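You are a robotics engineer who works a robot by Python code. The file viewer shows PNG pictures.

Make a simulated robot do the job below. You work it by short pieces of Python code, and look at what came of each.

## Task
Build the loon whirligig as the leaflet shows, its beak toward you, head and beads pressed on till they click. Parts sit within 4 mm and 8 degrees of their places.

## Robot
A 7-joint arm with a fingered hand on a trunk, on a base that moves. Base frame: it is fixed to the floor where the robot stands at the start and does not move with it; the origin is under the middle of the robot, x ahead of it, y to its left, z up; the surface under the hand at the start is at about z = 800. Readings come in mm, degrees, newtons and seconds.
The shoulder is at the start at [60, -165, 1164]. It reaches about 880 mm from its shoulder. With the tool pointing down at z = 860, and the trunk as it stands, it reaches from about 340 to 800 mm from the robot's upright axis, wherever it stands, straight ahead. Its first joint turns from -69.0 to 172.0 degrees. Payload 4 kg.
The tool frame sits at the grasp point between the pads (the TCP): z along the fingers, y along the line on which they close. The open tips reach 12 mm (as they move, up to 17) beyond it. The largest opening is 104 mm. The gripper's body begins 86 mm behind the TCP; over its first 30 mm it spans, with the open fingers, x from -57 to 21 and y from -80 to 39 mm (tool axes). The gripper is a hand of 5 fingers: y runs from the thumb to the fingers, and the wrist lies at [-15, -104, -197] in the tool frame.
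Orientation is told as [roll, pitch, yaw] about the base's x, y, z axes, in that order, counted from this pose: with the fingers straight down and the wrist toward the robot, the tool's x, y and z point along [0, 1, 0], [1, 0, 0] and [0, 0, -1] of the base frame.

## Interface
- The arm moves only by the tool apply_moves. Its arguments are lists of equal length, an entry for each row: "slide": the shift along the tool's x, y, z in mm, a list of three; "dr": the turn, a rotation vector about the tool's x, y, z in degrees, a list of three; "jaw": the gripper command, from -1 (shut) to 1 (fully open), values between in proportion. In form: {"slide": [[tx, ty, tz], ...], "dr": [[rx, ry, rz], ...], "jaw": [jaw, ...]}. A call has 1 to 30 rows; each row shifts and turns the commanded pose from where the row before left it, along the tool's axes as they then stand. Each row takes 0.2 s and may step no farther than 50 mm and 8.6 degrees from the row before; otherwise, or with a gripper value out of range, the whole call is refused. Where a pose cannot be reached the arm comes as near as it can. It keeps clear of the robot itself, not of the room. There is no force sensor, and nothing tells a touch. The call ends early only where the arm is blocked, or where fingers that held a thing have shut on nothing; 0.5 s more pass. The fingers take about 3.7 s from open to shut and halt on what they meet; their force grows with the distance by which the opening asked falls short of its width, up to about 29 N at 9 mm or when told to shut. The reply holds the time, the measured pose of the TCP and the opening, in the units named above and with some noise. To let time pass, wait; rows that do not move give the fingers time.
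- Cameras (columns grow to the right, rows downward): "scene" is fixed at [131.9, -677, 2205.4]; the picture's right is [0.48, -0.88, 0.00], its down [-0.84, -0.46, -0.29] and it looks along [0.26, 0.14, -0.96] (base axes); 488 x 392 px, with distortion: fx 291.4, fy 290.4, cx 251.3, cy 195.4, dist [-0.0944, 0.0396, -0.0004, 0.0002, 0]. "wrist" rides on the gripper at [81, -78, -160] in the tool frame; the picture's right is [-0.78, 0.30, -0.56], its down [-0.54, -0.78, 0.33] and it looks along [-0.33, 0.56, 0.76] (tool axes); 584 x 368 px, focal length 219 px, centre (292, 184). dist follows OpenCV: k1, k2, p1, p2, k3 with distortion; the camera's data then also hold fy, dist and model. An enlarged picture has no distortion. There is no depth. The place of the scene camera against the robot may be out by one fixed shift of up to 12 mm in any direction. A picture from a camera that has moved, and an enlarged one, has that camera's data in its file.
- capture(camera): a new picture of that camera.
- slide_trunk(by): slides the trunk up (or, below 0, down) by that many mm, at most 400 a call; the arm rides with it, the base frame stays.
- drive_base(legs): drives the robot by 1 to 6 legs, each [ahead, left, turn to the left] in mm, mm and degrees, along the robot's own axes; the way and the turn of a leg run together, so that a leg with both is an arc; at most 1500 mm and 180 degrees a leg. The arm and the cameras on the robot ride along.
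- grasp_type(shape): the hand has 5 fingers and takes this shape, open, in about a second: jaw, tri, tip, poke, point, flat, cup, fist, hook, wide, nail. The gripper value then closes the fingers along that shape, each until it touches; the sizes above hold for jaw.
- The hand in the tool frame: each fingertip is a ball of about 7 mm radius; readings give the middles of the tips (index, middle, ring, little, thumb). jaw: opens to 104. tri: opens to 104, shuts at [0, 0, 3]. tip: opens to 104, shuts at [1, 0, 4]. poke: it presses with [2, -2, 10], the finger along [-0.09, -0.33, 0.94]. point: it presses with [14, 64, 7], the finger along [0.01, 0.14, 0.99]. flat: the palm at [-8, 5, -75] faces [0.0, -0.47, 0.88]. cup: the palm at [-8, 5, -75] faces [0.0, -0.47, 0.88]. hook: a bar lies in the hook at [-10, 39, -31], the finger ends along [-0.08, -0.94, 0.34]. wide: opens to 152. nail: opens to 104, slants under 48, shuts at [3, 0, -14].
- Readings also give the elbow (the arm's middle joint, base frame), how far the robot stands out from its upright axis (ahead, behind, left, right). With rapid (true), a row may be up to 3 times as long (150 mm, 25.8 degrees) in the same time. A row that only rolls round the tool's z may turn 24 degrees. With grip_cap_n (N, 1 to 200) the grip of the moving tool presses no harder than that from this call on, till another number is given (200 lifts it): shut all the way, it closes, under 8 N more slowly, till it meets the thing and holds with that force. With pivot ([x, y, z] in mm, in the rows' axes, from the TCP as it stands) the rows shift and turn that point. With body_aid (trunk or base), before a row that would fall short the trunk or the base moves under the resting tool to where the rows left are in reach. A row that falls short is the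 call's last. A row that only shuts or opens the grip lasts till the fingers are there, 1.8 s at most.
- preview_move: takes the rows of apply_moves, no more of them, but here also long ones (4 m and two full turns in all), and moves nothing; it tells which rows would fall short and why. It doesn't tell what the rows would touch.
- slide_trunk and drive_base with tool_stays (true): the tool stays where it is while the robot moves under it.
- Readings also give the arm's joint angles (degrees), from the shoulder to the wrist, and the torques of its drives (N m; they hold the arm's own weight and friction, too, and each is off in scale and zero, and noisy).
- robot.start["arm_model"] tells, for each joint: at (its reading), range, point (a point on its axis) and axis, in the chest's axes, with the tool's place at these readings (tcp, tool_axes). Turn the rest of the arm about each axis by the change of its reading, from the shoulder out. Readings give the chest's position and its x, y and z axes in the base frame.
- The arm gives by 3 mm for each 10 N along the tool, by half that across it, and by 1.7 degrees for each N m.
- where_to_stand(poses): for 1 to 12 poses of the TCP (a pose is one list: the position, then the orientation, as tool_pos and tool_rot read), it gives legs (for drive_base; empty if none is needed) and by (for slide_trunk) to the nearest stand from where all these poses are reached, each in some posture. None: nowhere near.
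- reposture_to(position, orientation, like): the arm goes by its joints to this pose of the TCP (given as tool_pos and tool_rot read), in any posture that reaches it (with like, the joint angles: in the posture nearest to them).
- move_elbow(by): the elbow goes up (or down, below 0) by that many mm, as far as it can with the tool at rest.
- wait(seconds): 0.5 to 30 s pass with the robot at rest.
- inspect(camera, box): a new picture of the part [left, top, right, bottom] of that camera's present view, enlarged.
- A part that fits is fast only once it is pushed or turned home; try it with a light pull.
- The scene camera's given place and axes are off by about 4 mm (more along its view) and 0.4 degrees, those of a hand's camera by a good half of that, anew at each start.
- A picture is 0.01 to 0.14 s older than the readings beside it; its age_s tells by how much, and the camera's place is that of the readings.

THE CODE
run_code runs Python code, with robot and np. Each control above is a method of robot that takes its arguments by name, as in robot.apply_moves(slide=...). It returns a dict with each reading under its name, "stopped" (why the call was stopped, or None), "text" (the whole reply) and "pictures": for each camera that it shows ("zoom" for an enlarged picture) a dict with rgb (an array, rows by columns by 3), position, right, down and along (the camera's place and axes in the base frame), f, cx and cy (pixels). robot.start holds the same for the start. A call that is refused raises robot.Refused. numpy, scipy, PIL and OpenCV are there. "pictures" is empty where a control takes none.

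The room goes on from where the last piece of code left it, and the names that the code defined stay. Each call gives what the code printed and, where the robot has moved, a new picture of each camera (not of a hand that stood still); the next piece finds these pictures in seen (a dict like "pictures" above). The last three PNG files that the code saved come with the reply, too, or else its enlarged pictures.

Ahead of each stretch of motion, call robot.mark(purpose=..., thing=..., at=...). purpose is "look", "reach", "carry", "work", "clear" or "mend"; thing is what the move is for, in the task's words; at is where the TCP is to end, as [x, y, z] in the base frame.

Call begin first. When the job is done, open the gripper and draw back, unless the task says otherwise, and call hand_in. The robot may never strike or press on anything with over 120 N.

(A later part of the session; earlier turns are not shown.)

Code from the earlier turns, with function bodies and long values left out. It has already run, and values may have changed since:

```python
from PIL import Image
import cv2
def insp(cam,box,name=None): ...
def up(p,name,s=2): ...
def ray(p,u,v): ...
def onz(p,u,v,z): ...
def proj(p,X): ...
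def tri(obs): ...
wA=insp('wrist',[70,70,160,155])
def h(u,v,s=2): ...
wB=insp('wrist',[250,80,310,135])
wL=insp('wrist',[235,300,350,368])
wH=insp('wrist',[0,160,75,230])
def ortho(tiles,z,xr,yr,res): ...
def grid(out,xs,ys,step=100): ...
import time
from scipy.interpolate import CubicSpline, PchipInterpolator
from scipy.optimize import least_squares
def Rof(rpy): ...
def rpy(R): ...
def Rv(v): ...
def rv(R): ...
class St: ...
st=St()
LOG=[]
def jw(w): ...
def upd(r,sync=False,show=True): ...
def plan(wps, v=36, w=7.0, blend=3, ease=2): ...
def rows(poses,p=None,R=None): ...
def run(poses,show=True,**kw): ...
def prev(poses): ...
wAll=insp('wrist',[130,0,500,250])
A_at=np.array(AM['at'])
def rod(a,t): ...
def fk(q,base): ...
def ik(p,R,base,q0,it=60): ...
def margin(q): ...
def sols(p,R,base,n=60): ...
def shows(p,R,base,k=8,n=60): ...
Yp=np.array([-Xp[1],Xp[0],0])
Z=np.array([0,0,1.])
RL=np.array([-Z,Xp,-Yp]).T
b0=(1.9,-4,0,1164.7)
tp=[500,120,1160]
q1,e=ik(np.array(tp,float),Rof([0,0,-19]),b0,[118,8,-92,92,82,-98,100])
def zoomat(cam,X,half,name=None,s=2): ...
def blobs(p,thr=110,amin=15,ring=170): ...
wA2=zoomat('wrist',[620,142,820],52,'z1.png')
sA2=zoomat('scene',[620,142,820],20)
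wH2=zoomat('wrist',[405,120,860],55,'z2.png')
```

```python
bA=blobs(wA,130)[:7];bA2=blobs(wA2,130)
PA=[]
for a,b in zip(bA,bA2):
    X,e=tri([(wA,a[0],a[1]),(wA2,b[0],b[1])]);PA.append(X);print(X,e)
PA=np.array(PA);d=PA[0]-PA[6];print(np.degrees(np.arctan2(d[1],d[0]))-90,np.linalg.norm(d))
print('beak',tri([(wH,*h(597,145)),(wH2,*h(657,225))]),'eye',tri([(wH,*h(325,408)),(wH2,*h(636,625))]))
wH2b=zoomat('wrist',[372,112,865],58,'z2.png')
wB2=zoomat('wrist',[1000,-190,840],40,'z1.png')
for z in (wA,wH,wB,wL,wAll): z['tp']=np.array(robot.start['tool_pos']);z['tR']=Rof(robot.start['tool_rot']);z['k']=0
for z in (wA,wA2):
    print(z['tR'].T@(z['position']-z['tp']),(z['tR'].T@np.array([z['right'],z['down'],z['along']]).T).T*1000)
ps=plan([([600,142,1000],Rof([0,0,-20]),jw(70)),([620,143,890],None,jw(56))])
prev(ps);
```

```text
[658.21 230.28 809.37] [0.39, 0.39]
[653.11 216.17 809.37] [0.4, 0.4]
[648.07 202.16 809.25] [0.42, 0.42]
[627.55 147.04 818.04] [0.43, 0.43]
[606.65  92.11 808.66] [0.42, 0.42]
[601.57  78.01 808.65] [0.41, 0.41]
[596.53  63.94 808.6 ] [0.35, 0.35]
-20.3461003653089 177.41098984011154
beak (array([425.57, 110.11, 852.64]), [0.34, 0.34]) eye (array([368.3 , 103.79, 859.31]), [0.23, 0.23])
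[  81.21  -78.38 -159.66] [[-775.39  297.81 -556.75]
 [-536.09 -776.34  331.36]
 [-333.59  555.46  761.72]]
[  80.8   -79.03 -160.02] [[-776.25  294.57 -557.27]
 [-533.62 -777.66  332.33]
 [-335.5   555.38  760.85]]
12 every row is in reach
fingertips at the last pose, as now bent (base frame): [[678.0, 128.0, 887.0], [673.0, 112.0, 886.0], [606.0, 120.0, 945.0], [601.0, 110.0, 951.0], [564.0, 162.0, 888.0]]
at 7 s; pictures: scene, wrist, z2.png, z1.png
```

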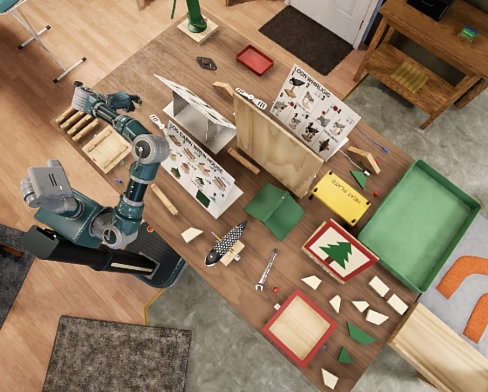

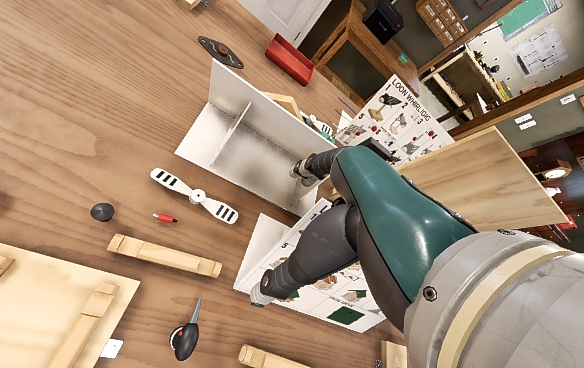

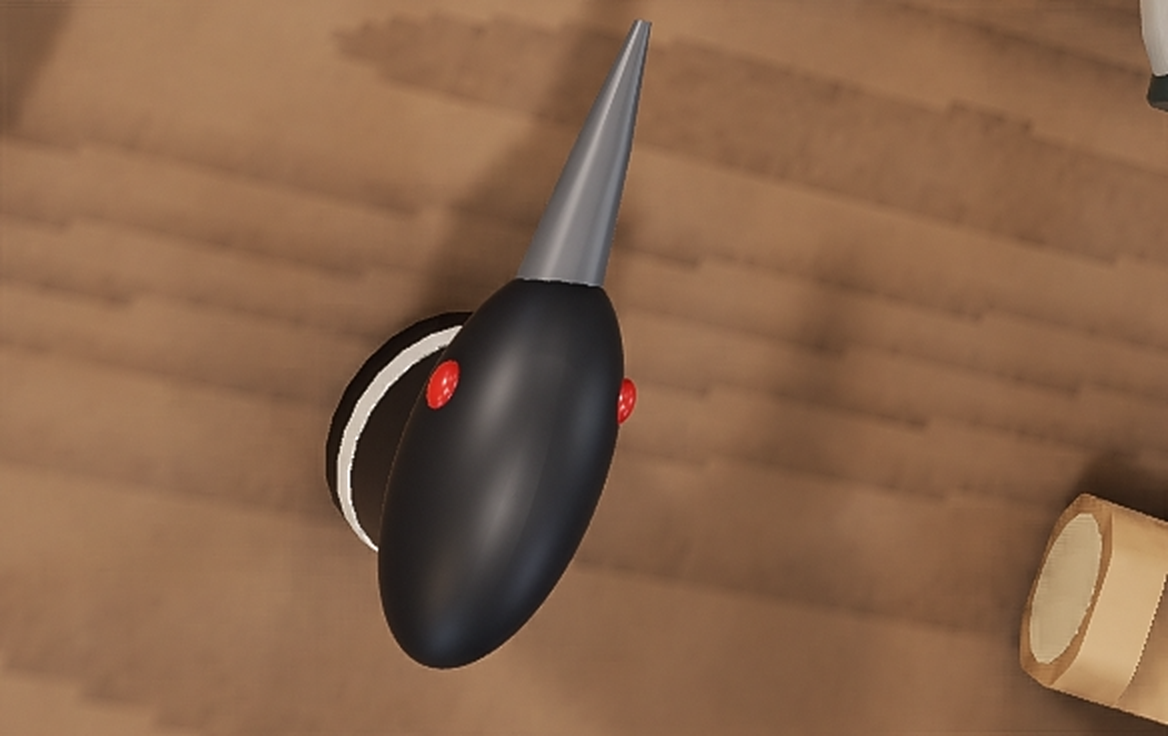

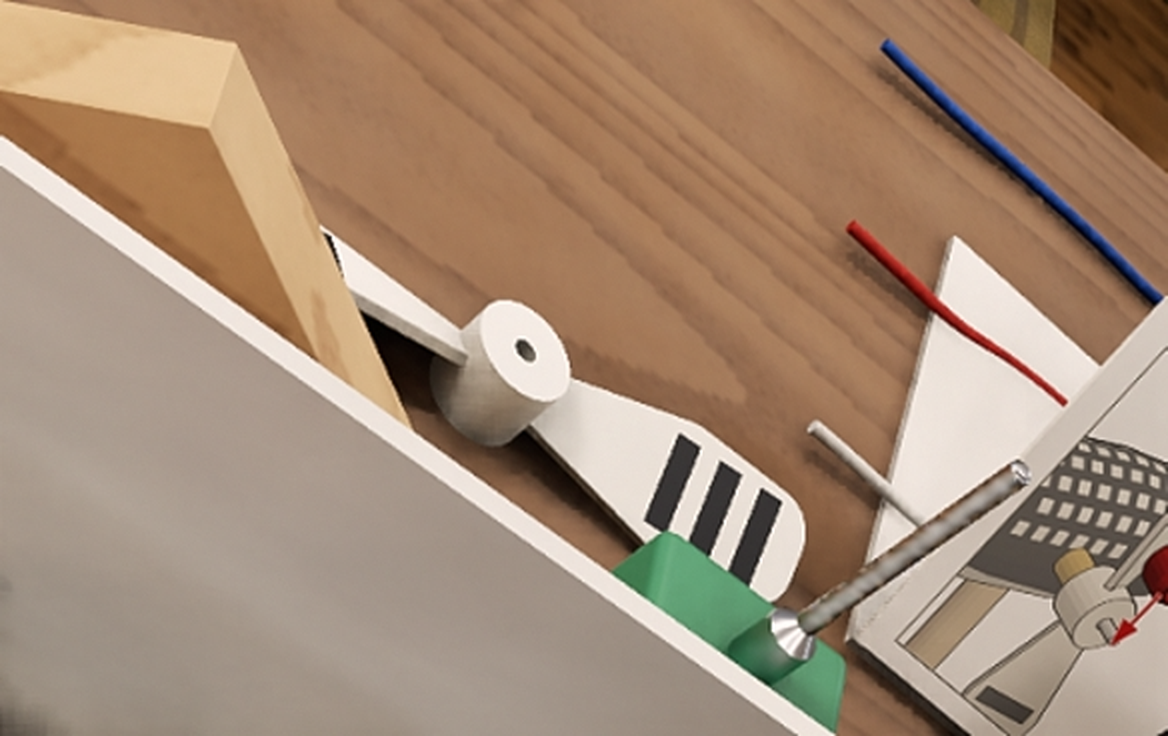

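```python
st.p=np.array([500,120,1160.]);st.R=Rof([0,0,-19])
robot.mark(purpose='reach',thing='left wing',at=[626,146,818])
ps=plan([([606,143,1000],Rof([0,0,-20.3]),jw(70)),([626,146,875],None,jw(54))])
run(ps)
wA3=zoomat('wrist',[627,147,812],110,'z1.png')
print(blobs(wA3,130,ring=140))
```

```text
time_s: 10.7
tool_pos: [625.0, 144.9, 874.8]
tool_rot: [-0.2, -0.1, -20.3]
grip_width: 52.5
shape: tri
fingertips: [[9.5, 33.8, 3.5], [-9.1, 33.1, 4.4], [-25.1, -7.2, -55.8], [-35.3, -7.2, -61.5], [-0.4, -34.6, 2.7]]
joint angles: [81.4, -3.5, -94.1, 66.5, 46.1, -85.4, 94.8]
joint torques: [18.61, -0.81, 6.47, 1.02, -0.66, -0.07, -0.07]
elbow: [388.2, -125.0, 1109.1]
joints allow a turn about the tool's z of: [40.0, -130.0]
trunk travel left (down, up): [-659.0, 251.0]
robot x, y, heading: [3.5, 3.1, 0.1]
stands out: [687.0, 240.0, 240.0, 240.0]
chest position: [4.3, 0.1, 1164.0]
chest axes: [[1.0, 0.0, -0.0032], [0.0, 1.0, 0.0004], [0.0032, -0.0004, 1.0]]
stopped None cmd [626. 146. 875.] err [-1.  -1.1 -0.2] [-0.22 -0.02 -0.  ]
[(np.float64(88.85), np.float64(74.0), 1229), (np.float64(126.65), np.float64(94.68), 1147), (np.float64(162.77), np.float64(114.44), 1072), (np.float64(299.15), np.float64(180.89), 195)]
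at 11 s; pictures: scene, wrist, z1.png
```

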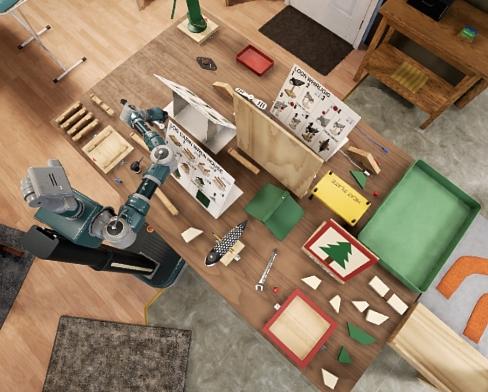

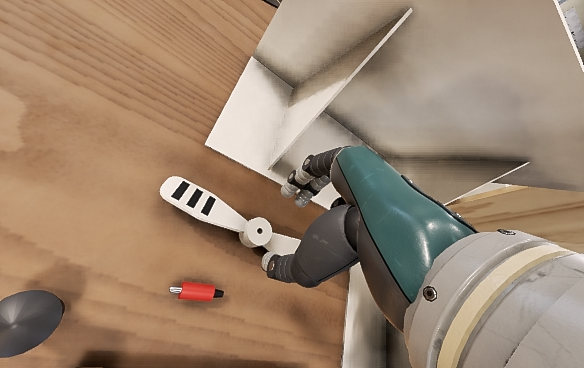

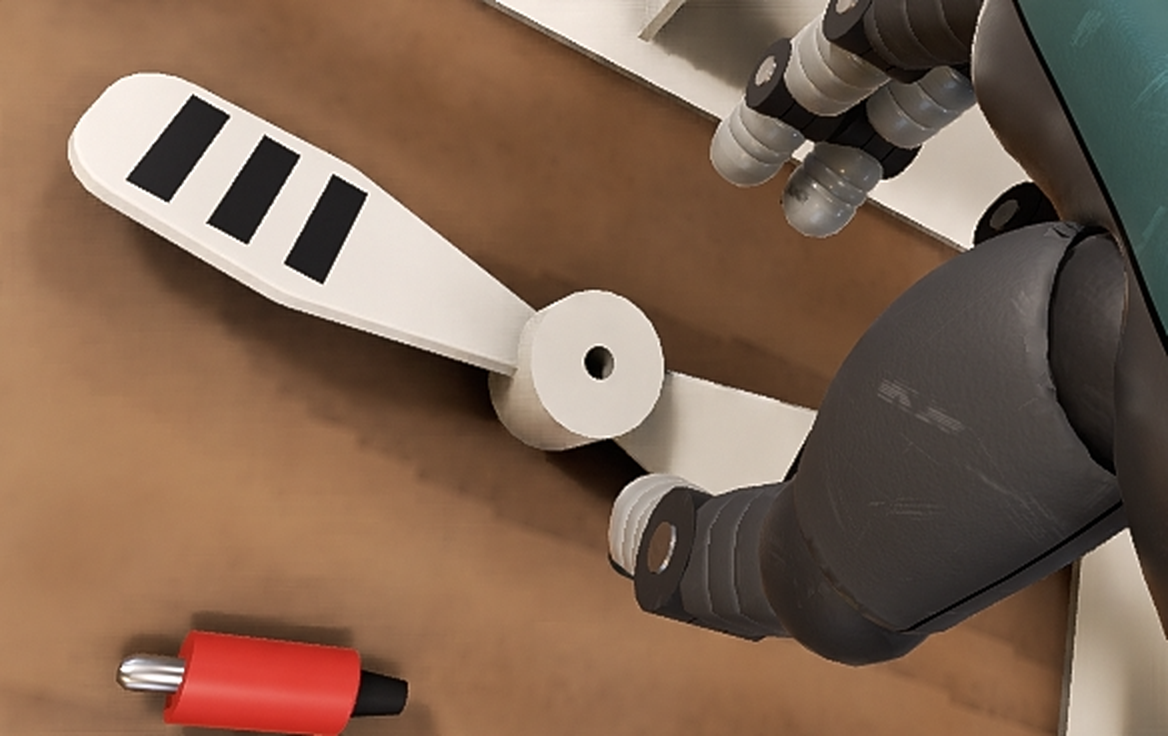

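```python
bA3=blobs(wA3,130,ring=140)
for a,b,c in zip(bA,bA2,bA3):
    print(tri([(wA,a[0],a[1]),(wA2,b[0],b[1]),(wA3,c[0],c[1])]),tri([(wA,a[0],a[1]),(wA3,c[0],c[1])]),tri([(wA2,b[0],b[1]),(wA3,c[0],c[1])]))
wA3z=zoomat('wrist',[627,147,812],45,'z1.png')
wF=zoomat('wrist',st.mp+st.mR@np.array([0,33,4]),45,'z2.png')
sH=zoomat('scene',[365,118,850],20,'z3.png')
z=wA3;print(z['tR'].T@(z['position']-z['tp']),(z['tR'].T@np.array([z['right'],z['down'],z['along']]).T).T*1000)
```

```text
(array([657.66, 229.92, 810.19]), [0.5, 0.48, 0.37]) (array([657.57, 229.6 , 810.59]), [0.34, 0.34]) (array([655.18, 230.25, 816.08]), [0.09, 0.09])
(array([652.65, 215.91, 810.04]), [0.5, 0.43, 0.31]) (array([652.63, 215.67, 810.32]), [0.35, 0.35]) (array([651.15, 216.3 , 813.49]), [0.08, 0.08])
(array([647.63, 201.93, 809.92]), [0.52, 0.44, 0.29]) (array([647.65, 201.7 , 810.15]), [0.35, 0.35]) (array([646.48, 202.38, 812.5 ]), [0.09, 0.09])
(array([627.46, 146.99, 818.23]), [0.44, 0.44, 0.05]) (array([627.62, 146.89, 818.34]), [0.22, 0.22]) (array([627.17, 147.17, 818.48]), [0.21, 0.21])
[  81.37  -80.04 -158.42] [[-776.75  295.05 -556.48]
 [-533.93 -776.96  333.51]
 [-333.93  556.18  761.04]]
at 11 s; pictures: z1.png, z2.png, z3.png
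```

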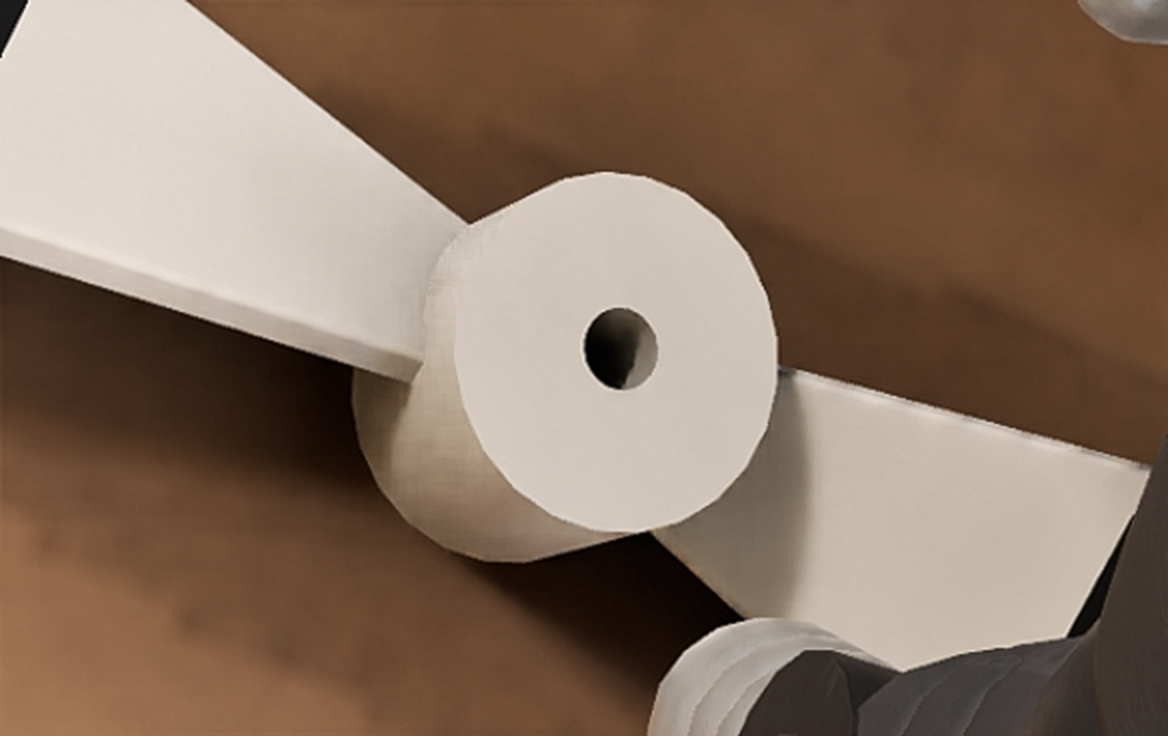

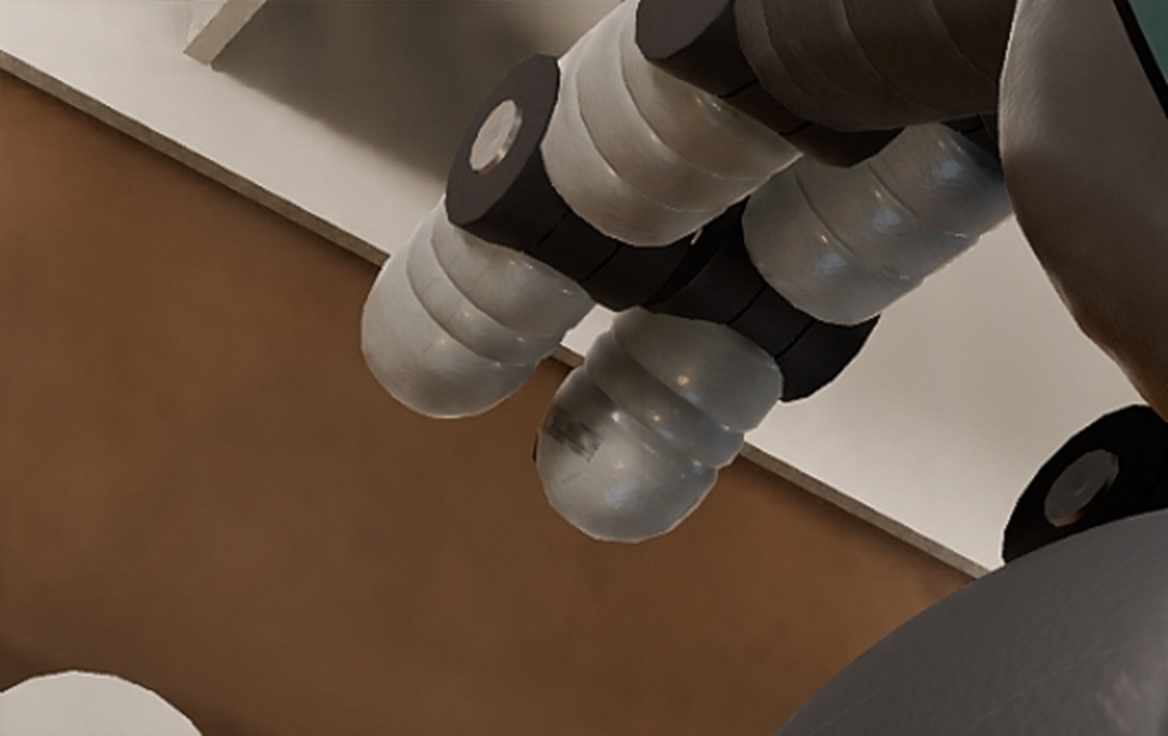

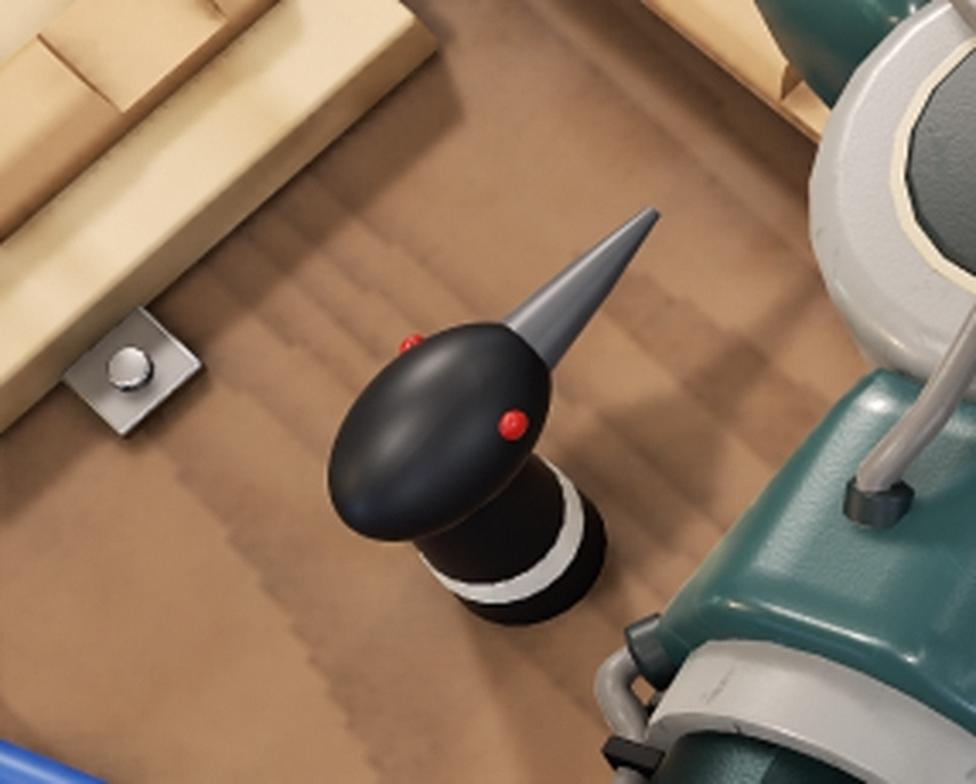

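```python
from scipy.ndimage import map_coordinates, gaussian_filter
def circ(c,ax,r,ang):
    ax=np.array(ax,float)/np.linalg.norm(ax);e1=np.cross(ax,[0.3,0.9,0.31]);e1/=np.linalg.norm(e1);e2=np.cross(ax,e1)
    return np.array(c)+r*(np.cos(ang)[:,None]*e1+np.sin(ang)[:,None]*e2)
ANG=np.linspace(0,2*np.pi,181)
def sdist(poly,pts):
    # signed distance of pts from polyline
    A=poly[:-1];B=poly[1:];D=B-A;L=(D**2).sum(1)+1e-12
    t=np.clip(((pts[:,None]-A)*D).sum(2)/L,0,1);V=pts[:,None]-(A+t[...,None]*D);d=np.linalg.norm(V,axis=2);k=d.argmin(1);i=np.arange(len(pts))
    return d[i,k]*np.sign(D[k,0]*V[i,k,1]-D[k,1]*V[i,k,0])
def trace(p,pts,s=2,step=4,rad=2.5,closed=False,sig=0.8,ming=2.0):
    # pts: rough points in the enlarged display; returns sub-pixel edge points along the spline through them
    P=np.array([h(u,v,s) for u,v in pts])
    if closed: P=np.vstack([P,P[:1]])
    t=np.r_[0,np.cumsum(np.linalg.norm(np.diff(P,axis=0),axis=1))]
    cs=CubicSpline(t,P,bc_type='periodic' if closed else 'not-a-knot')
    tt=np.linspace(0,t[-1],max(3,int(t[-1]/step)));C=cs(tt);T=cs(tt,1)
    return snap(p,C,T,rad,sig,ming)
def snap(p,C,T,rad=2.5,sig=0.8,ming=2.0):
    T=T/np.linalg.norm(T,axis=1)[:,None];N=np.stack([-T[:,1],T[:,0]],1)
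    im=[gaussian_filter(p['rgb'][...,c].astype(float),sig) for c in range(3)]
    o=np.arange(-rad-.5,rad+.51,0.1);out=[]
    for c,n,tg in zip(C,N,T):
        g=0
        for ch in im:
            pr=sum(map_coordinates(ch,[c[1]+n[1]*o+tg[1]*k,c[0]+n[0]*o+tg[0]*k],order=1,mode='nearest') for k in (-1,0,1))/3
            g=g+(pr[10:]-pr[:-10])**2
        g=np.sqrt(g);k=g.argmax()
        if 0<k<len(g)-1 and g[k]>ming:
            lo=max(0,k-10);hi=min(len(g),k+11);w=np.clip(g[lo:hi]-0.6*g[k],0,None);out.append(c+n*(o[5:-5][lo:hi]*w).sum()/w.sum())
    return np.array(out)
def overlay(p,curves,pts,name,s=2):
    im=cv2.resize(p['rgb'],None,fx=s,fy=s,interpolation=cv2.INTER_CUBIC)
    for c in curves:
        uv=(proj(p,c)+.5)*s-.5;cv2.polylines(im,[np.round(uv*16).astype(np.int32)],False,(0,255,0),1,cv2.LINE_AA,4)
    for q in pts:
        for u in q: cv2.circle(im,tuple(np.round(((u+.5)*s-.5)*16).astype(int)),20,(0,128,255),-1,cv2.LINE_AA,4)
    Image.fromarray(im).save(name)
eT=trace(wA3z,[(610,172),(700,200),(760,272),(778,360),(750,460),(690,518),(620,531),(530,495),(470,415),(455,330),(480,245),(535,192)],closed=True)
eH=trace(wA3z,[(619,307),(647,320),(658,349),(648,378),(622,390),(595,377),(584,347),(594,319)],closed=True,step=3)
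eB=trace(wA3z,[(352,390),(365,457),(405,520),(460,553),(520,562)])
def res(x):
    c=np.array([x[0],x[1],818.3])
    return np.r_[sdist(proj(wA3z,circ(c,Z,x[2],ANG)),eT),sdist(proj(wA3z,circ(c,Z,x[3],ANG)),eH),sdist(proj(wA3z,circ(c-Z*x[4],Z,x[2],ANG)),eB)]
s=least_squares(res,[627,147,15,3.3,24],loss='soft_l1',f_scale=.5);print(s.x,np.std(s.fun))
# fingertips as the camera should see them
ft=np.array(st.r['fingertips'])
cs_=[]
for f in ft[:2]:
    X=st.mp+st.mR@f;cs_.append(circ(X,X-wF['position'],7,ANG))
overlay(wF,cs_,[],'z1.png')
print('beak',tri([(wH,*h(597,145)),(wH2,*h(657,225))])[0],onz(sH,*h(656,211),852.6),onz(sH,*h(513,425),859.3),onz(sA2,243.7,200.8,818.3))
```

```text
[627.32 146.82  14.81   3.36  21.82] 0.37946552494951186
beak [425.57 110.11 852.64] [415.6  108.21 852.6 ] [358.16 102.35 859.3 ] [617.56 144.75 818.3 ]
at 11 s; pictures: z1.png
```

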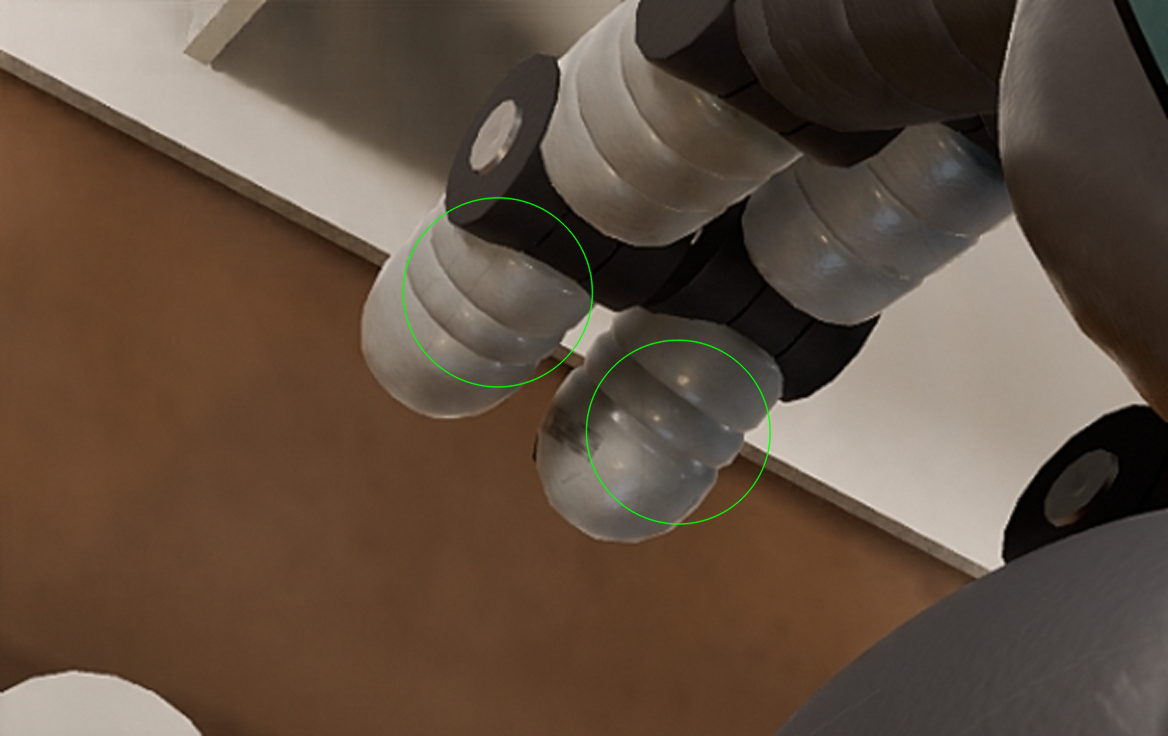

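```python
robot.mark(purpose='reach',thing='left wing',at=[627.5,147.2,814.5])
run(plan([([627.5,147.2,814.5],None,None)],v=22))
wA4=zoomat('wrist',[627,147,812],55,'z1.png')
```

```text
time_s: 12.0
tool_pos: [627.8, 144.9, 815.4]
tool_rot: [-0.2, -0.1, -20.3]
grip_width: 52.5
shape: tri
fingertips: [[9.5, 33.8, 3.5], [-9.1, 33.1, 4.4], [-25.1, -7.2, -55.8], [-35.3, -7.2, -61.5], [-0.4, -34.6, 2.7]]
joint angles: [74.1, -5.0, -93.6, 61.3, 39.3, -81.6, 94.1]
joint torques: [18.7, -2.13, 5.71, 1.63, -0.76, 0.05, 0.02]
elbow: [383.3, -114.9, 1070.2]
joints allow a turn about the tool's z of: [30.0, -120.0]
trunk travel left (down, up): [-659.0, 251.0]
robot x, y, heading: [3.5, 3.1, 0.1]
stands out: [689.0, 240.0, 240.0, 240.0]
chest position: [4.3, 0.2, 1164.0]
chest axes: [[1.0, 0.0, -0.0033], [0.0, 1.0, 0.0003], [0.0033, -0.0003, 1.0]]
stopped None cmd [627.5 147.2 814.5] err [ 0.3 -2.3  0.9] [-0.22 -0.02 -0.  ]
at 12 s; pictures: scene, wrist, z1.png
```

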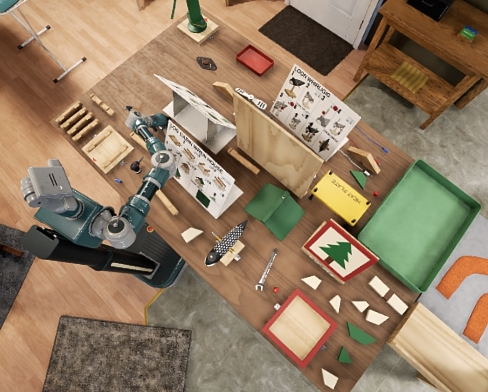

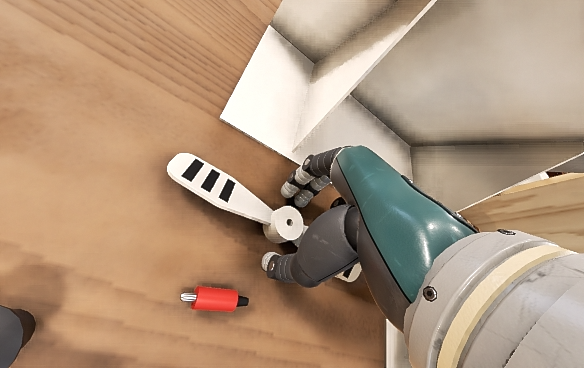

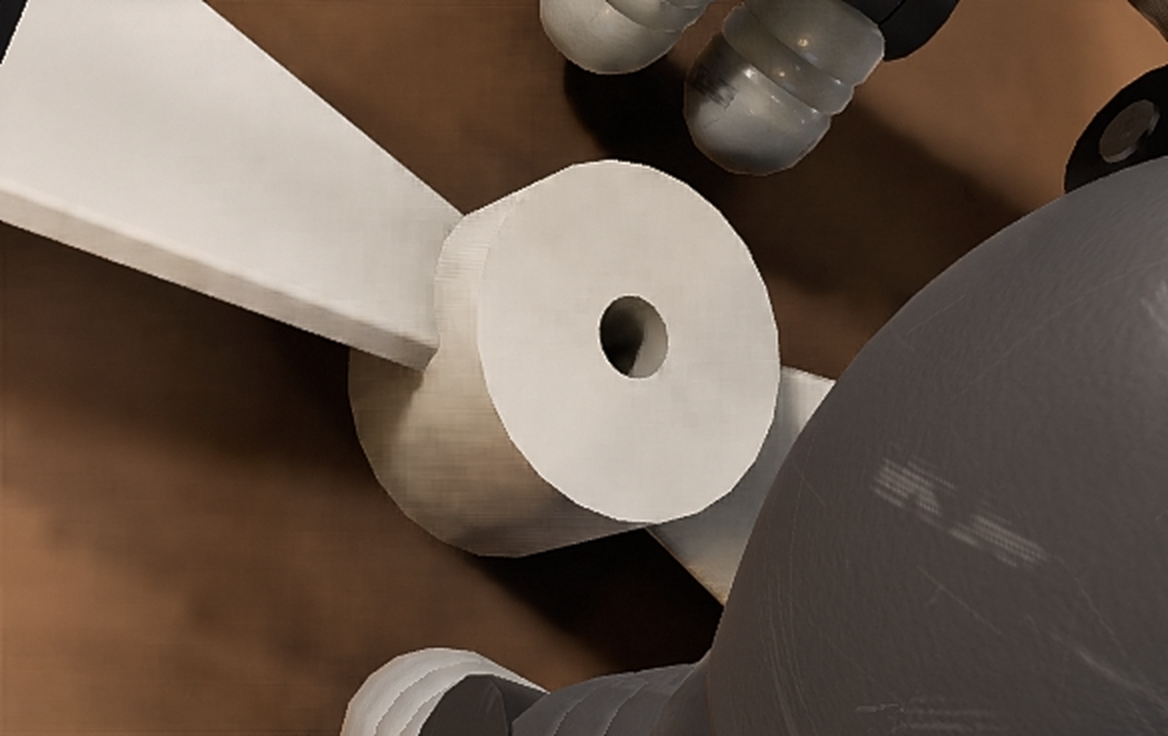

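```python
wA4w=zoomat('wrist',[642,187,812],85)
bA4=blobs(wA4w,130,ring=140);print(bA4)
for a,b,c,d in zip(bA,bA2,bA3,bA4):
    print(tri([(wA,a[0],a[1]),(wA2,b[0],b[1]),(wA3,c[0],c[1]),(wA4w,d[0],d[1])]),tri([(wA4w,d[0],d[1]),(wA3,c[0],c[1])]))
def camR(z): return np.array([z['right'],z['down'],z['along']]).T
for z in (wA,wA2,wA3,wA4):
    print(z['position'],z['tR'].T@(z['position']-z['tp']),rv(z['tR'].T@camR(z)))
```

```text
[(np.float64(112.56), np.float64(79.82), 3026), (np.float64(173.29), np.float64(115.83), 2779), (np.float64(230.63), np.float64(149.59), 2561), (np.float64(444.59), np.float64(259.15), 434)]
(array([657.68, 229.86, 810.38]), [0.42, 0.57, 0.4, 0.29]) (array([655.32, 230.31, 816.04]), [0.12, 0.12])
(array([652.7 , 215.88, 810.17]), [0.42, 0.51, 0.37, 0.3]) (array([650.66, 216.72, 815.45]), [0.17, 0.17])
(array([647.71, 201.91, 810.04]), [0.42, 0.53, 0.38, 0.36]) (array([645.97, 203.04, 814.91]), [0.24, 0.24])
(array([627.72, 146.99, 818.19]), [0.22, 0.65, 0.28, 0.69]) (array([627.44, 147.99, 820.1 ]), [0.46, 0.46])
[ 310.4 -111.6 1419. ] [  81.21  -78.38 -159.66] [-38.57  38.42 143.54]
[ 450.9  222.7 1320.4] [  80.8   -79.03 -160.02] [-38.7   38.48 143.69]
[ 578.1  249.6 1032.8] [  81.37  -80.04 -158.42] [-38.59  38.56 143.67]
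[582.  249.6 974.7] [  81.75  -79.   -159.72] [-38.67  38.42 143.63]
at 12 s; pictures: 091_zoom.png
```

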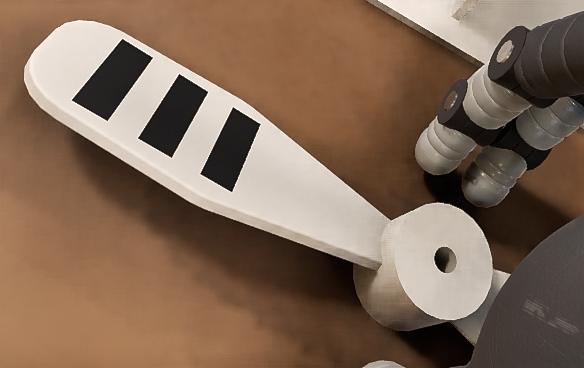

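```python
p=st.p+np.array([0,1.2,0])
run([(p,st.R,jw(44)),(p,st.R,-1),(p,st.R,-1)],grip_cap_n=20)
wA5=zoomat('wrist',[627,147,812],55,'z1.png')
wA5w=zoomat('wrist',[642,187,812],85)
print(blobs(wA5w,130,ring=140))
```

```text
time_s: 14.3
tool_pos: [627.8, 147.0, 814.4]
tool_rot: [-0.2, -0.1, -20.3]
grip_width: 19.8
shape: tri
fingertips: [[8.2, 14.0, 4.4], [-9.0, 16.6, 4.0], [-24.4, -7.2, -61.0], [-35.3, -8.3, -68.6], [1.0, -20.0, 3.1]]
joint angles: [74.1, -5.3, -93.6, 61.0, 39.2, -81.6, 94.2]
joint torques: [18.32, -2.43, 5.94, 1.53, -0.66, -0.01, -0.03]
elbow: [384.3, -114.7, 1067.8]
joints allow a turn about the tool's z of: [30.0, -120.0]
trunk travel left (down, up): [-659.0, 251.0]
robot x, y, heading: [3.5, 3.1, 0.1]
stands out: [678.0, 240.0, 240.0, 240.0]
chest position: [4.2, 0.2, 1164.0]
chest axes: [[1.0, 0.0, -0.0032], [0.0, 1.0, 0.0004], [0.0032, -0.0004, 1.0]]
stopped None cmd [627.5 148.4 814.5] err [ 0.3 -1.4 -0.1] [-0.22 -0.02 -0.  ]
[(np.float64(99.72), np.float64(130.67), 3492), (np.float64(166.58), np.float64(159.39), 3142), (np.float64(228.61), np.float64(186.01), 2806), (np.float64(452.85), np.float64(268.19), 448)]
at 14 s; pictures: scene, wrist, z1.png
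```

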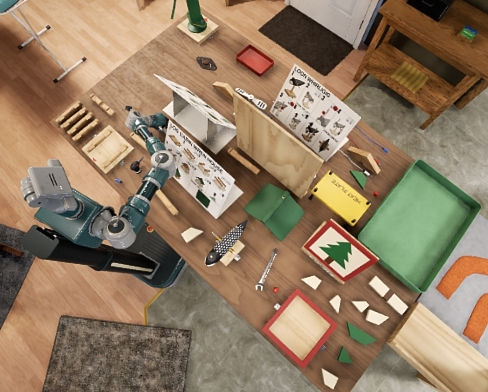

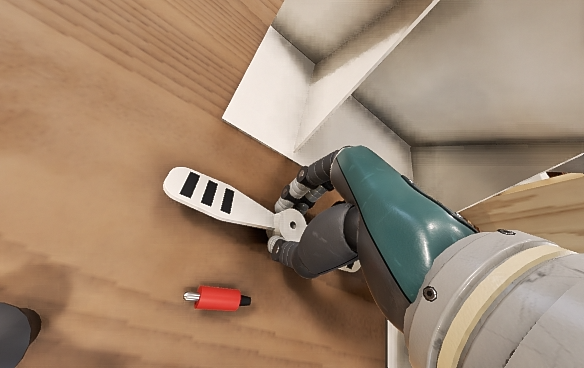

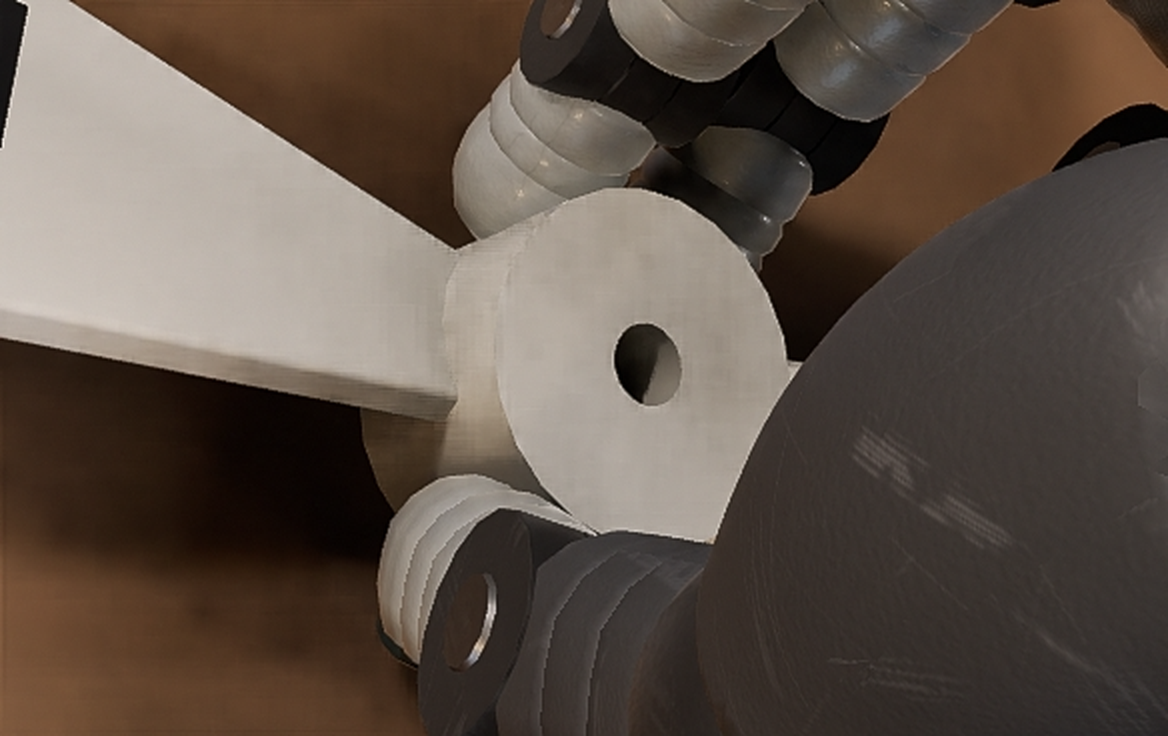

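```python
def family(p,R,base,q0):
    # sweep the arm's self-motion
    q,e=ik(np.array(p,float),R,base,q0)
    if e>0.5: return []
    out=[q]
    for sg in (1,-1):
        qq=q.copy();pv=None
        for i in range(14):
            t,Q,pts,axs=fk(qq,base);J=np.vstack([np.cross(axs,t-pts).T,300*axs.T]);n=np.linalg.svd(J)[2][-1]
            n=n*sg if pv is None else n*np.sign(n@pv);pv=n
            q2=qq+n*14
            if margin(q2)<0:break
            qq,e=ik(np.array(p,float),R,base,q2,10)
            if e>0.5:break
            out.append(qq)
    return out
def bestq(p,R,base,q0):
    f=family(p,R,base,q0)
    if not f: return -1,None
    q=max(f,key=margin);return round(margin(q)),np.round(q)
qL=[21,3,-31,100,-74,-88,-26];qD=[40,40,-70,90,40,-60,90];qR=[23,35,-31,98,110,-24,23]
tipL=np.array([249,-420,950.]);bead1=np.array([170,-788,815.])
t0=time.time()
for b in [(-200,-150,-13),(-200,-200,-13),(-180,-250,-13),(-150,-250,0),(-200,-250,0),(-200,-300,15),(-150,-300,15),(-200,-150,-30),(-250,-200,-13)]:
  for zt in (1164,1080):
    B=(*b,zt)
    print(B,'L',bestq(tipL,RL,B,qL),bestq(tipL+60*Yp,RL,B,qL)[0],'bead',bestq(bead1,Rof([0,0,-45]),B,qD))
print(time.time()-t0)
```

```text
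(-200, -150, -13, 1164) L (22, array([ 16.,   1., -37., 104., -81., -93., -26.])) 17 bead (57, array([  6.,  71., -12.,  87.,  48., -54.,  42.]))
(-200, -150, -13, 1080) L (20, array([ 23.,  -2., -36., 111., -79., -95., -40.])) 14 bead (52, array([  7.,  79.,  -9.,  92.,  56., -60.,  42.]))
(-200, -200, -13, 1164) L (18, array([ 16.,  -5., -41., 101., -85., -97., -26.])) 11 bead (47, array([ -1.,  60.,   2.,  97.,  37., -65.,  41.]))
(-200, -200, -13, 1080) L (16, array([ 23.,  -7., -41., 108., -84., -99., -40.])) 9 bead (42, array([  1.,  71.,   4., 102.,  47., -71.,  44.]))
(-180, -250, -13, 1164) L (14, array([  14.,   -9.,  -46.,   99.,  -90., -101.,  -26.])) 7 bead (36, array([ -5.,  44.,  15., 108.,  26., -78.,  33.]))
(-180, -250, -13, 1080) L (11, array([  22.,  -12.,  -46.,  106.,  -90., -103.,  -40.])) 4 bead (31, array([  7.,  95., -23., 113.,  52., -56.,  71.]))
(-150, -250, 0, 1164) L (16, array([  4.,  -7., -34., 112., -98., -97., -29.])) 10 bead (29, array([  8., 112., -61., 115.,  21., -31., 117.]))
(-150, -250, 0, 1080) L (14, array([ 12.,  -9., -35., 119., -99., -98., -45.])) 7 bead (24, array([ 43., 118., -75., 120.,  50., -40.,  80.]))
(-200, -250, 0, 1164) L (14, array([ 10.,  -9., -30., 104., -95., -95., -27.])) 9 bead (35, array([ 10., 105., -53., 109.,  35., -36., 100.]))
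(-200, -250, 0, 1080) L (13, array([ 18., -10., -31., 111., -95., -97., -42.])) 7 bead (30, array([ 58., 108., -79., 114.,  53., -50.,  72.]))
(-200, -300, 15, 1164) L (13, array([   9.,   -6.,  -23.,  107.,  -98., -102.,  -28.])) 10 bead (26, array([  6., 119., -73., 118.,   8., -32., 144.]))
(-200, -300, 15, 1080) L (13, array([  17.,   -6.,  -23.,  114., -100., -102.,  -44.])) 10 bead (20, array([ 57., 127., -90., 124.,  47., -44.,  86.]))
(-150, -300, 15, 1164) L (11, array([   3.,   -5.,  -27.,  114., -102., -104.,  -30.])) 8 bead (21, array([ 15., 121., -87., 123.,  -3., -34., 149.]))
(-150, -300, 15, 1080) L (11, array([  12.,   -7.,  -28.,  121., -105., -104.,  -46.])) 9 bead (12, array([ 44., 135., -91., 129.,  36., -33., 100.]))
(-200, -150, -30, 1164) L (17, array([ 25.,  -6., -55.,  94., -74., -96., -22.])) 10 bead (65, array([ 65.,  59., -79.,  79.,  52., -49.,  48.]))
(-200, -150, -30, 1080) L (14, array([ 31.,  -9., -53., 101., -72., -99., -35.])) 7 bead (60, array([ 79.,  62., -86.,  84.,  60., -55.,  46.]))
(-250, -200, -13, 1164) L (16, array([ 23.,  -7., -39.,  90., -82., -95., -22.])) 10 bead (55, array([ 40.,  74., -54.,  89.,  46., -53.,  59.]))
(-250, -200, -13, 1080) L (14, array([ 29.,  -9., -38.,  97., -81., -97., -35.])) 8 bead (50, array([ 55.,  79., -61.,  94.,  54., -61.,  55.]))
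0.3665890693664551
at 14 s; pictures: none, as the robot has not moved
```

```python
robot.mark(purpose='carry',thing='left wing',at=[243,-445,950])
ps=plan([([620,165,930],None,None),([420,110,1010],Rof([0,0,-5]),None)],v=32)
prev(ps)
run(ps)
wA6=zoomat('wrist',st.mp+st.mR@np.array([42,0,3]),85,'z1.png')
print(blobs(wA6,130,ring=140))
```

```text
13 every row is in reach
fingertips at the last pose, as now bent (base frame): [[435.0, 117.0, 1006.0], [436.0, 100.0, 1006.0], [411.0, 86.0, 1072.0], [409.0, 75.0, 1078.0], [400.0, 113.0, 1007.0]]
time_s: 18.0
tool_pos: [420.4, 109.8, 1010.2]
tool_rot: [0.0, 0.0, -5.0]
grip_width: 19.1
shape: tri
fingertips: [[8.5, 14.0, 3.8], [-7.7, 17.0, 4.6], [-24.8, -3.8, -66.2], [-37.1, -6.0, -71.1], [1.6, -18.5, 3.1]]
joint angles: [101.1, 10.0, -90.9, 118.4, 65.8, -100.2, 111.1]
joint torques: [14.03, 0.43, 6.81, -1.02, -0.71, -0.26, 0.0]
elbow: [390.5, -203.5, 1229.1]
joints allow a turn about the tool's z of: [100.0, -260.0]
trunk travel left (down, up): [-659.0, 251.0]
robot x, y, heading: [3.5, 3.1, 0.1]
stands out: [475.0, 240.0, 240.0, 267.0]
chest position: [2.8, -0.9, 1162.3]
chest axes: [[1.0, 0.0, -0.0026], [0.0, 1.0, 0.0009], [0.0026, -0.0009, 1.0]]
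stopped None cmd [ 420.  110. 1010.] err [ 0.4 -0.2  0.2] [0. 0. 0.]
[(np.float64(96.89), np.float64(122.57), 3498), (np.float64(164.21), np.float64(151.64), 3128), (np.float64(226.39), np.float64(178.19), 2779), (np.float64(380.7), np.float64(273.48), 105), (np.float64(397.44), np.float64(292.89), 398), (np.float64(450.07), np.float64(259.62), 444), (np.float64(463.88), np.float64(127.0), 17)]
at 18 s; pictures: scene, wrist, z1.png
```

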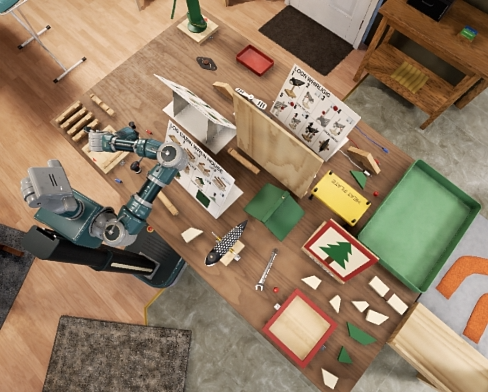

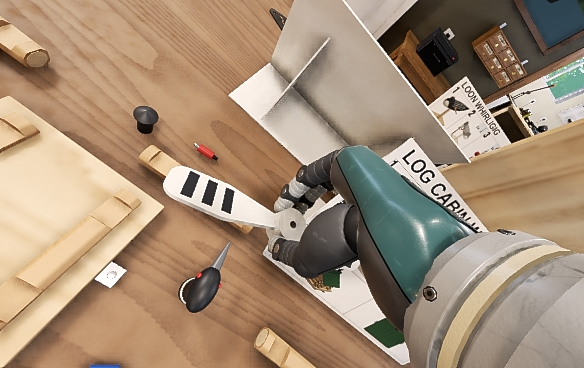

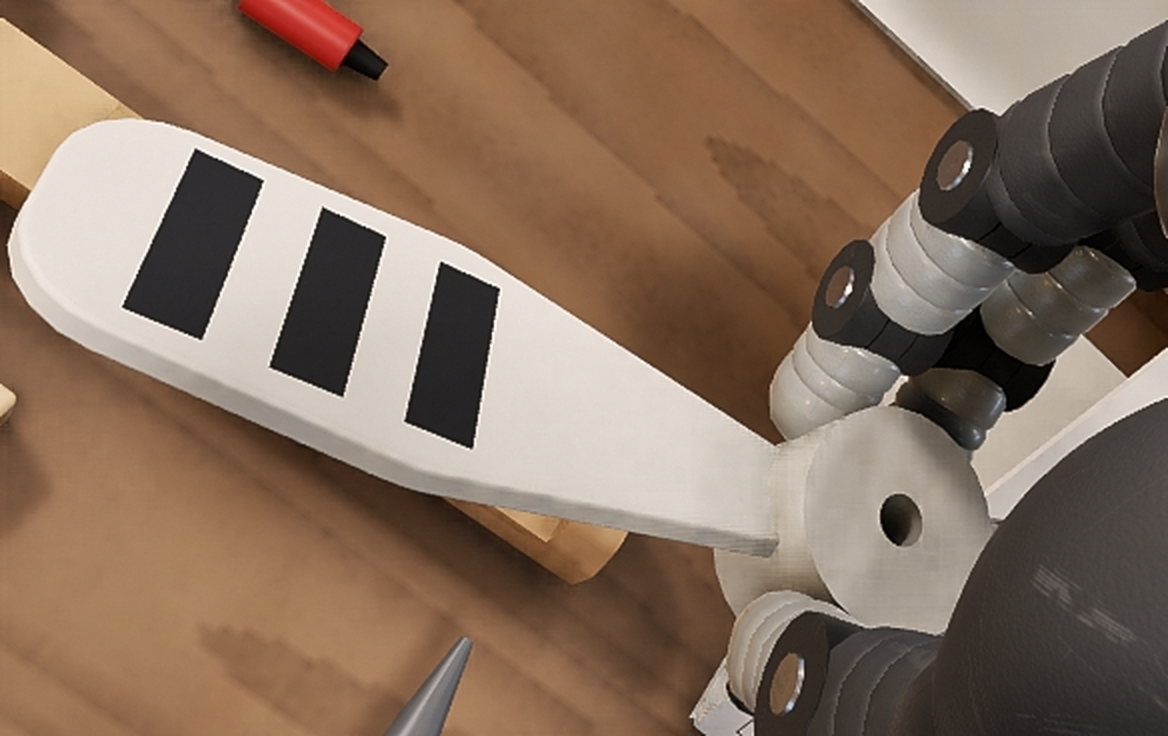

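```python
wH3=zoomat('wrist',[378,116,850],70)
def quad_edges(p,seedpt,thr=120):
    g=cv2.cvtColor(p['rgb'],cv2.COLOR_RGB2GRAY)
    n,lab=cv2.connectedComponents((g<thr).astype(np.uint8))
    m=(lab==lab[int(round(seedpt[1])),int(round(seedpt[0]))]).astype(np.uint8)
    c=max(cv2.findContours(m,cv2.RETR_EXTERNAL,cv2.CHAIN_APPROX_NONE)[0],key=len)
    for eps in np.arange(1.5,12,.5):
        a=cv2.approxPolyDP(cv2.convexHull(c),eps,True)[:,0].astype(float)
        if len(a)==4:break
    L=[]
    for i in range(4):
        A,B=a[i],a[(i+1)%4];t=np.linspace(.2,.8,12)[:,None]
        e=snap(p,A+(B-A)*t,np.tile(B-A,(12,1)),2.0,0.6)
        m0=e.mean(0);d=np.linalg.svd(e-m0)[2][0];nn=np.array([-d[1],d[0]]);L.append((nn,nn@m0))
    return np.array([np.linalg.solve(np.array([L[i-1][0],L[i][0]]),[L[i-1][1],L[i][1]]) for i in range(4)])
# wing frame: origin at the centre of the hub's top face, z into the hub, x along a blade
def stripes(m,sg=1):
    r0,dr,w,l,al,zc,yc=m[:7];al=np.radians(al);P=[]
    for k in (2,1,0):
        for a in (-1,1):
            for b in (-1,1):
                P.append([sg*(r0+k*dr+a*w/2),sg*(yc+b*l/2*np.cos(al)),zc+b*l/2*np.sin(al)])
    return np.array(P)
def match(pred,obs):
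    k=np.linalg.norm(pred[:,None]-obs,axis=2).argmin(0);return (pred[k]-obs).ravel()
views=[]
for p,b,both in ((wA,bA,1),(wA2,bA2,1),(wA3,bA3,0),(wA4w,bA4,0)):
    views.append((p,np.vstack([quad_edges(p,b[i]) for i in ([0,1,2,4,5,6] if both else [0,1,2])]),both,np.array(b[3][:2])))
eT4=trace(wA4,[(608,160),(690,188),(752,262),(779,360),(762,450),(712,508),(640,522),(550,484),(494,400),(479,310),(495,232),(540,180)],closed=True)
eH4=trace(wA4,[(630,295),(656,307),(668,340),(660,368),(637,379),(611,366),(599,334),(607,305)],closed=True,step=3)
eB4=trace(wA4,[(349,390),(365,455),(403,516),(455,549),(510,557)])
eT2=trace(wA2,[(563,263),(618,282),(644,335),(622,388),(566,407),(510,386),(485,333),(506,283)],closed=True)
def pert(p,d):
    q=dict(p);Rm=Rv(d[3:]);q['position']=p['position']+d[:3]
    for k in ('right','down','along'): q[k]=Rm@p[k]
    return q
def res(x):
    c=x[:3];Rw=Rof([0,0,x[3]]);m=x[4:14];D=x[14:].reshape(4,6);out=[]
    for (p,obs,both,hc),d in zip(views,D):
        M=np.vstack([stripes(m,1),stripes(m,-1)]) if both else stripes(m,1)
        out.append(match(proj(pert(p,d),c+M@Rw.T),obs)/.3)
    out.append((proj(pert(wA,D[0]),c)-views[0][3])/.3)
    out.append(sdist(proj(pert(wA2,D[1]),circ(c,Z,m[7],ANG)),eT2)/.6)
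    for p,d,a,b,e in ((wA3z,D[2],eT,eH,eB),(wA4,D[3],eT4,eH4,eB4)):
        q=pert(p,d)
        out+=[sdist(proj(q,circ(c,Z,m[7],ANG)),a),sdist(proj(q,circ(c,Z,m[8],ANG)),b),sdist(proj(q,circ(c-Z*m[9],Z,m[7],ANG)),e)]
    out.append((D/np.array([.4,.4,.4,.08,.08,.08])).ravel())
    return np.concatenate(out)
s=least_squares(res,np.r_[627.5,147,818.3,-20.3,58.7,15,8,27,26,9,0,14.9,3.36,22,np.zeros(24)],loss='soft_l1')
print(s.x[:14],np.std(s.fun));print(s.x[14:].reshape(4,6));WM=s.x[4:14]
```

```text
[628.15 145.91 816.85 -19.93  58.94  14.98   7.91  26.84  24.76   9.08
   0.91  14.96   3.39  21.99] 0.41859466194226286
[[-0.06 -0.09 -0.04 -0.1   0.03 -0.05]
 [ 0.17 -0.24 -0.09 -0.1  -0.04  0.  ]
 [ 0.2   0.14  0.34 -0.05 -0.02  0.06]
 [-0.36  0.17 -0.14 -0.02  0.06 -0.03]]
at 18 s; pictures: 104_zoom.png
```

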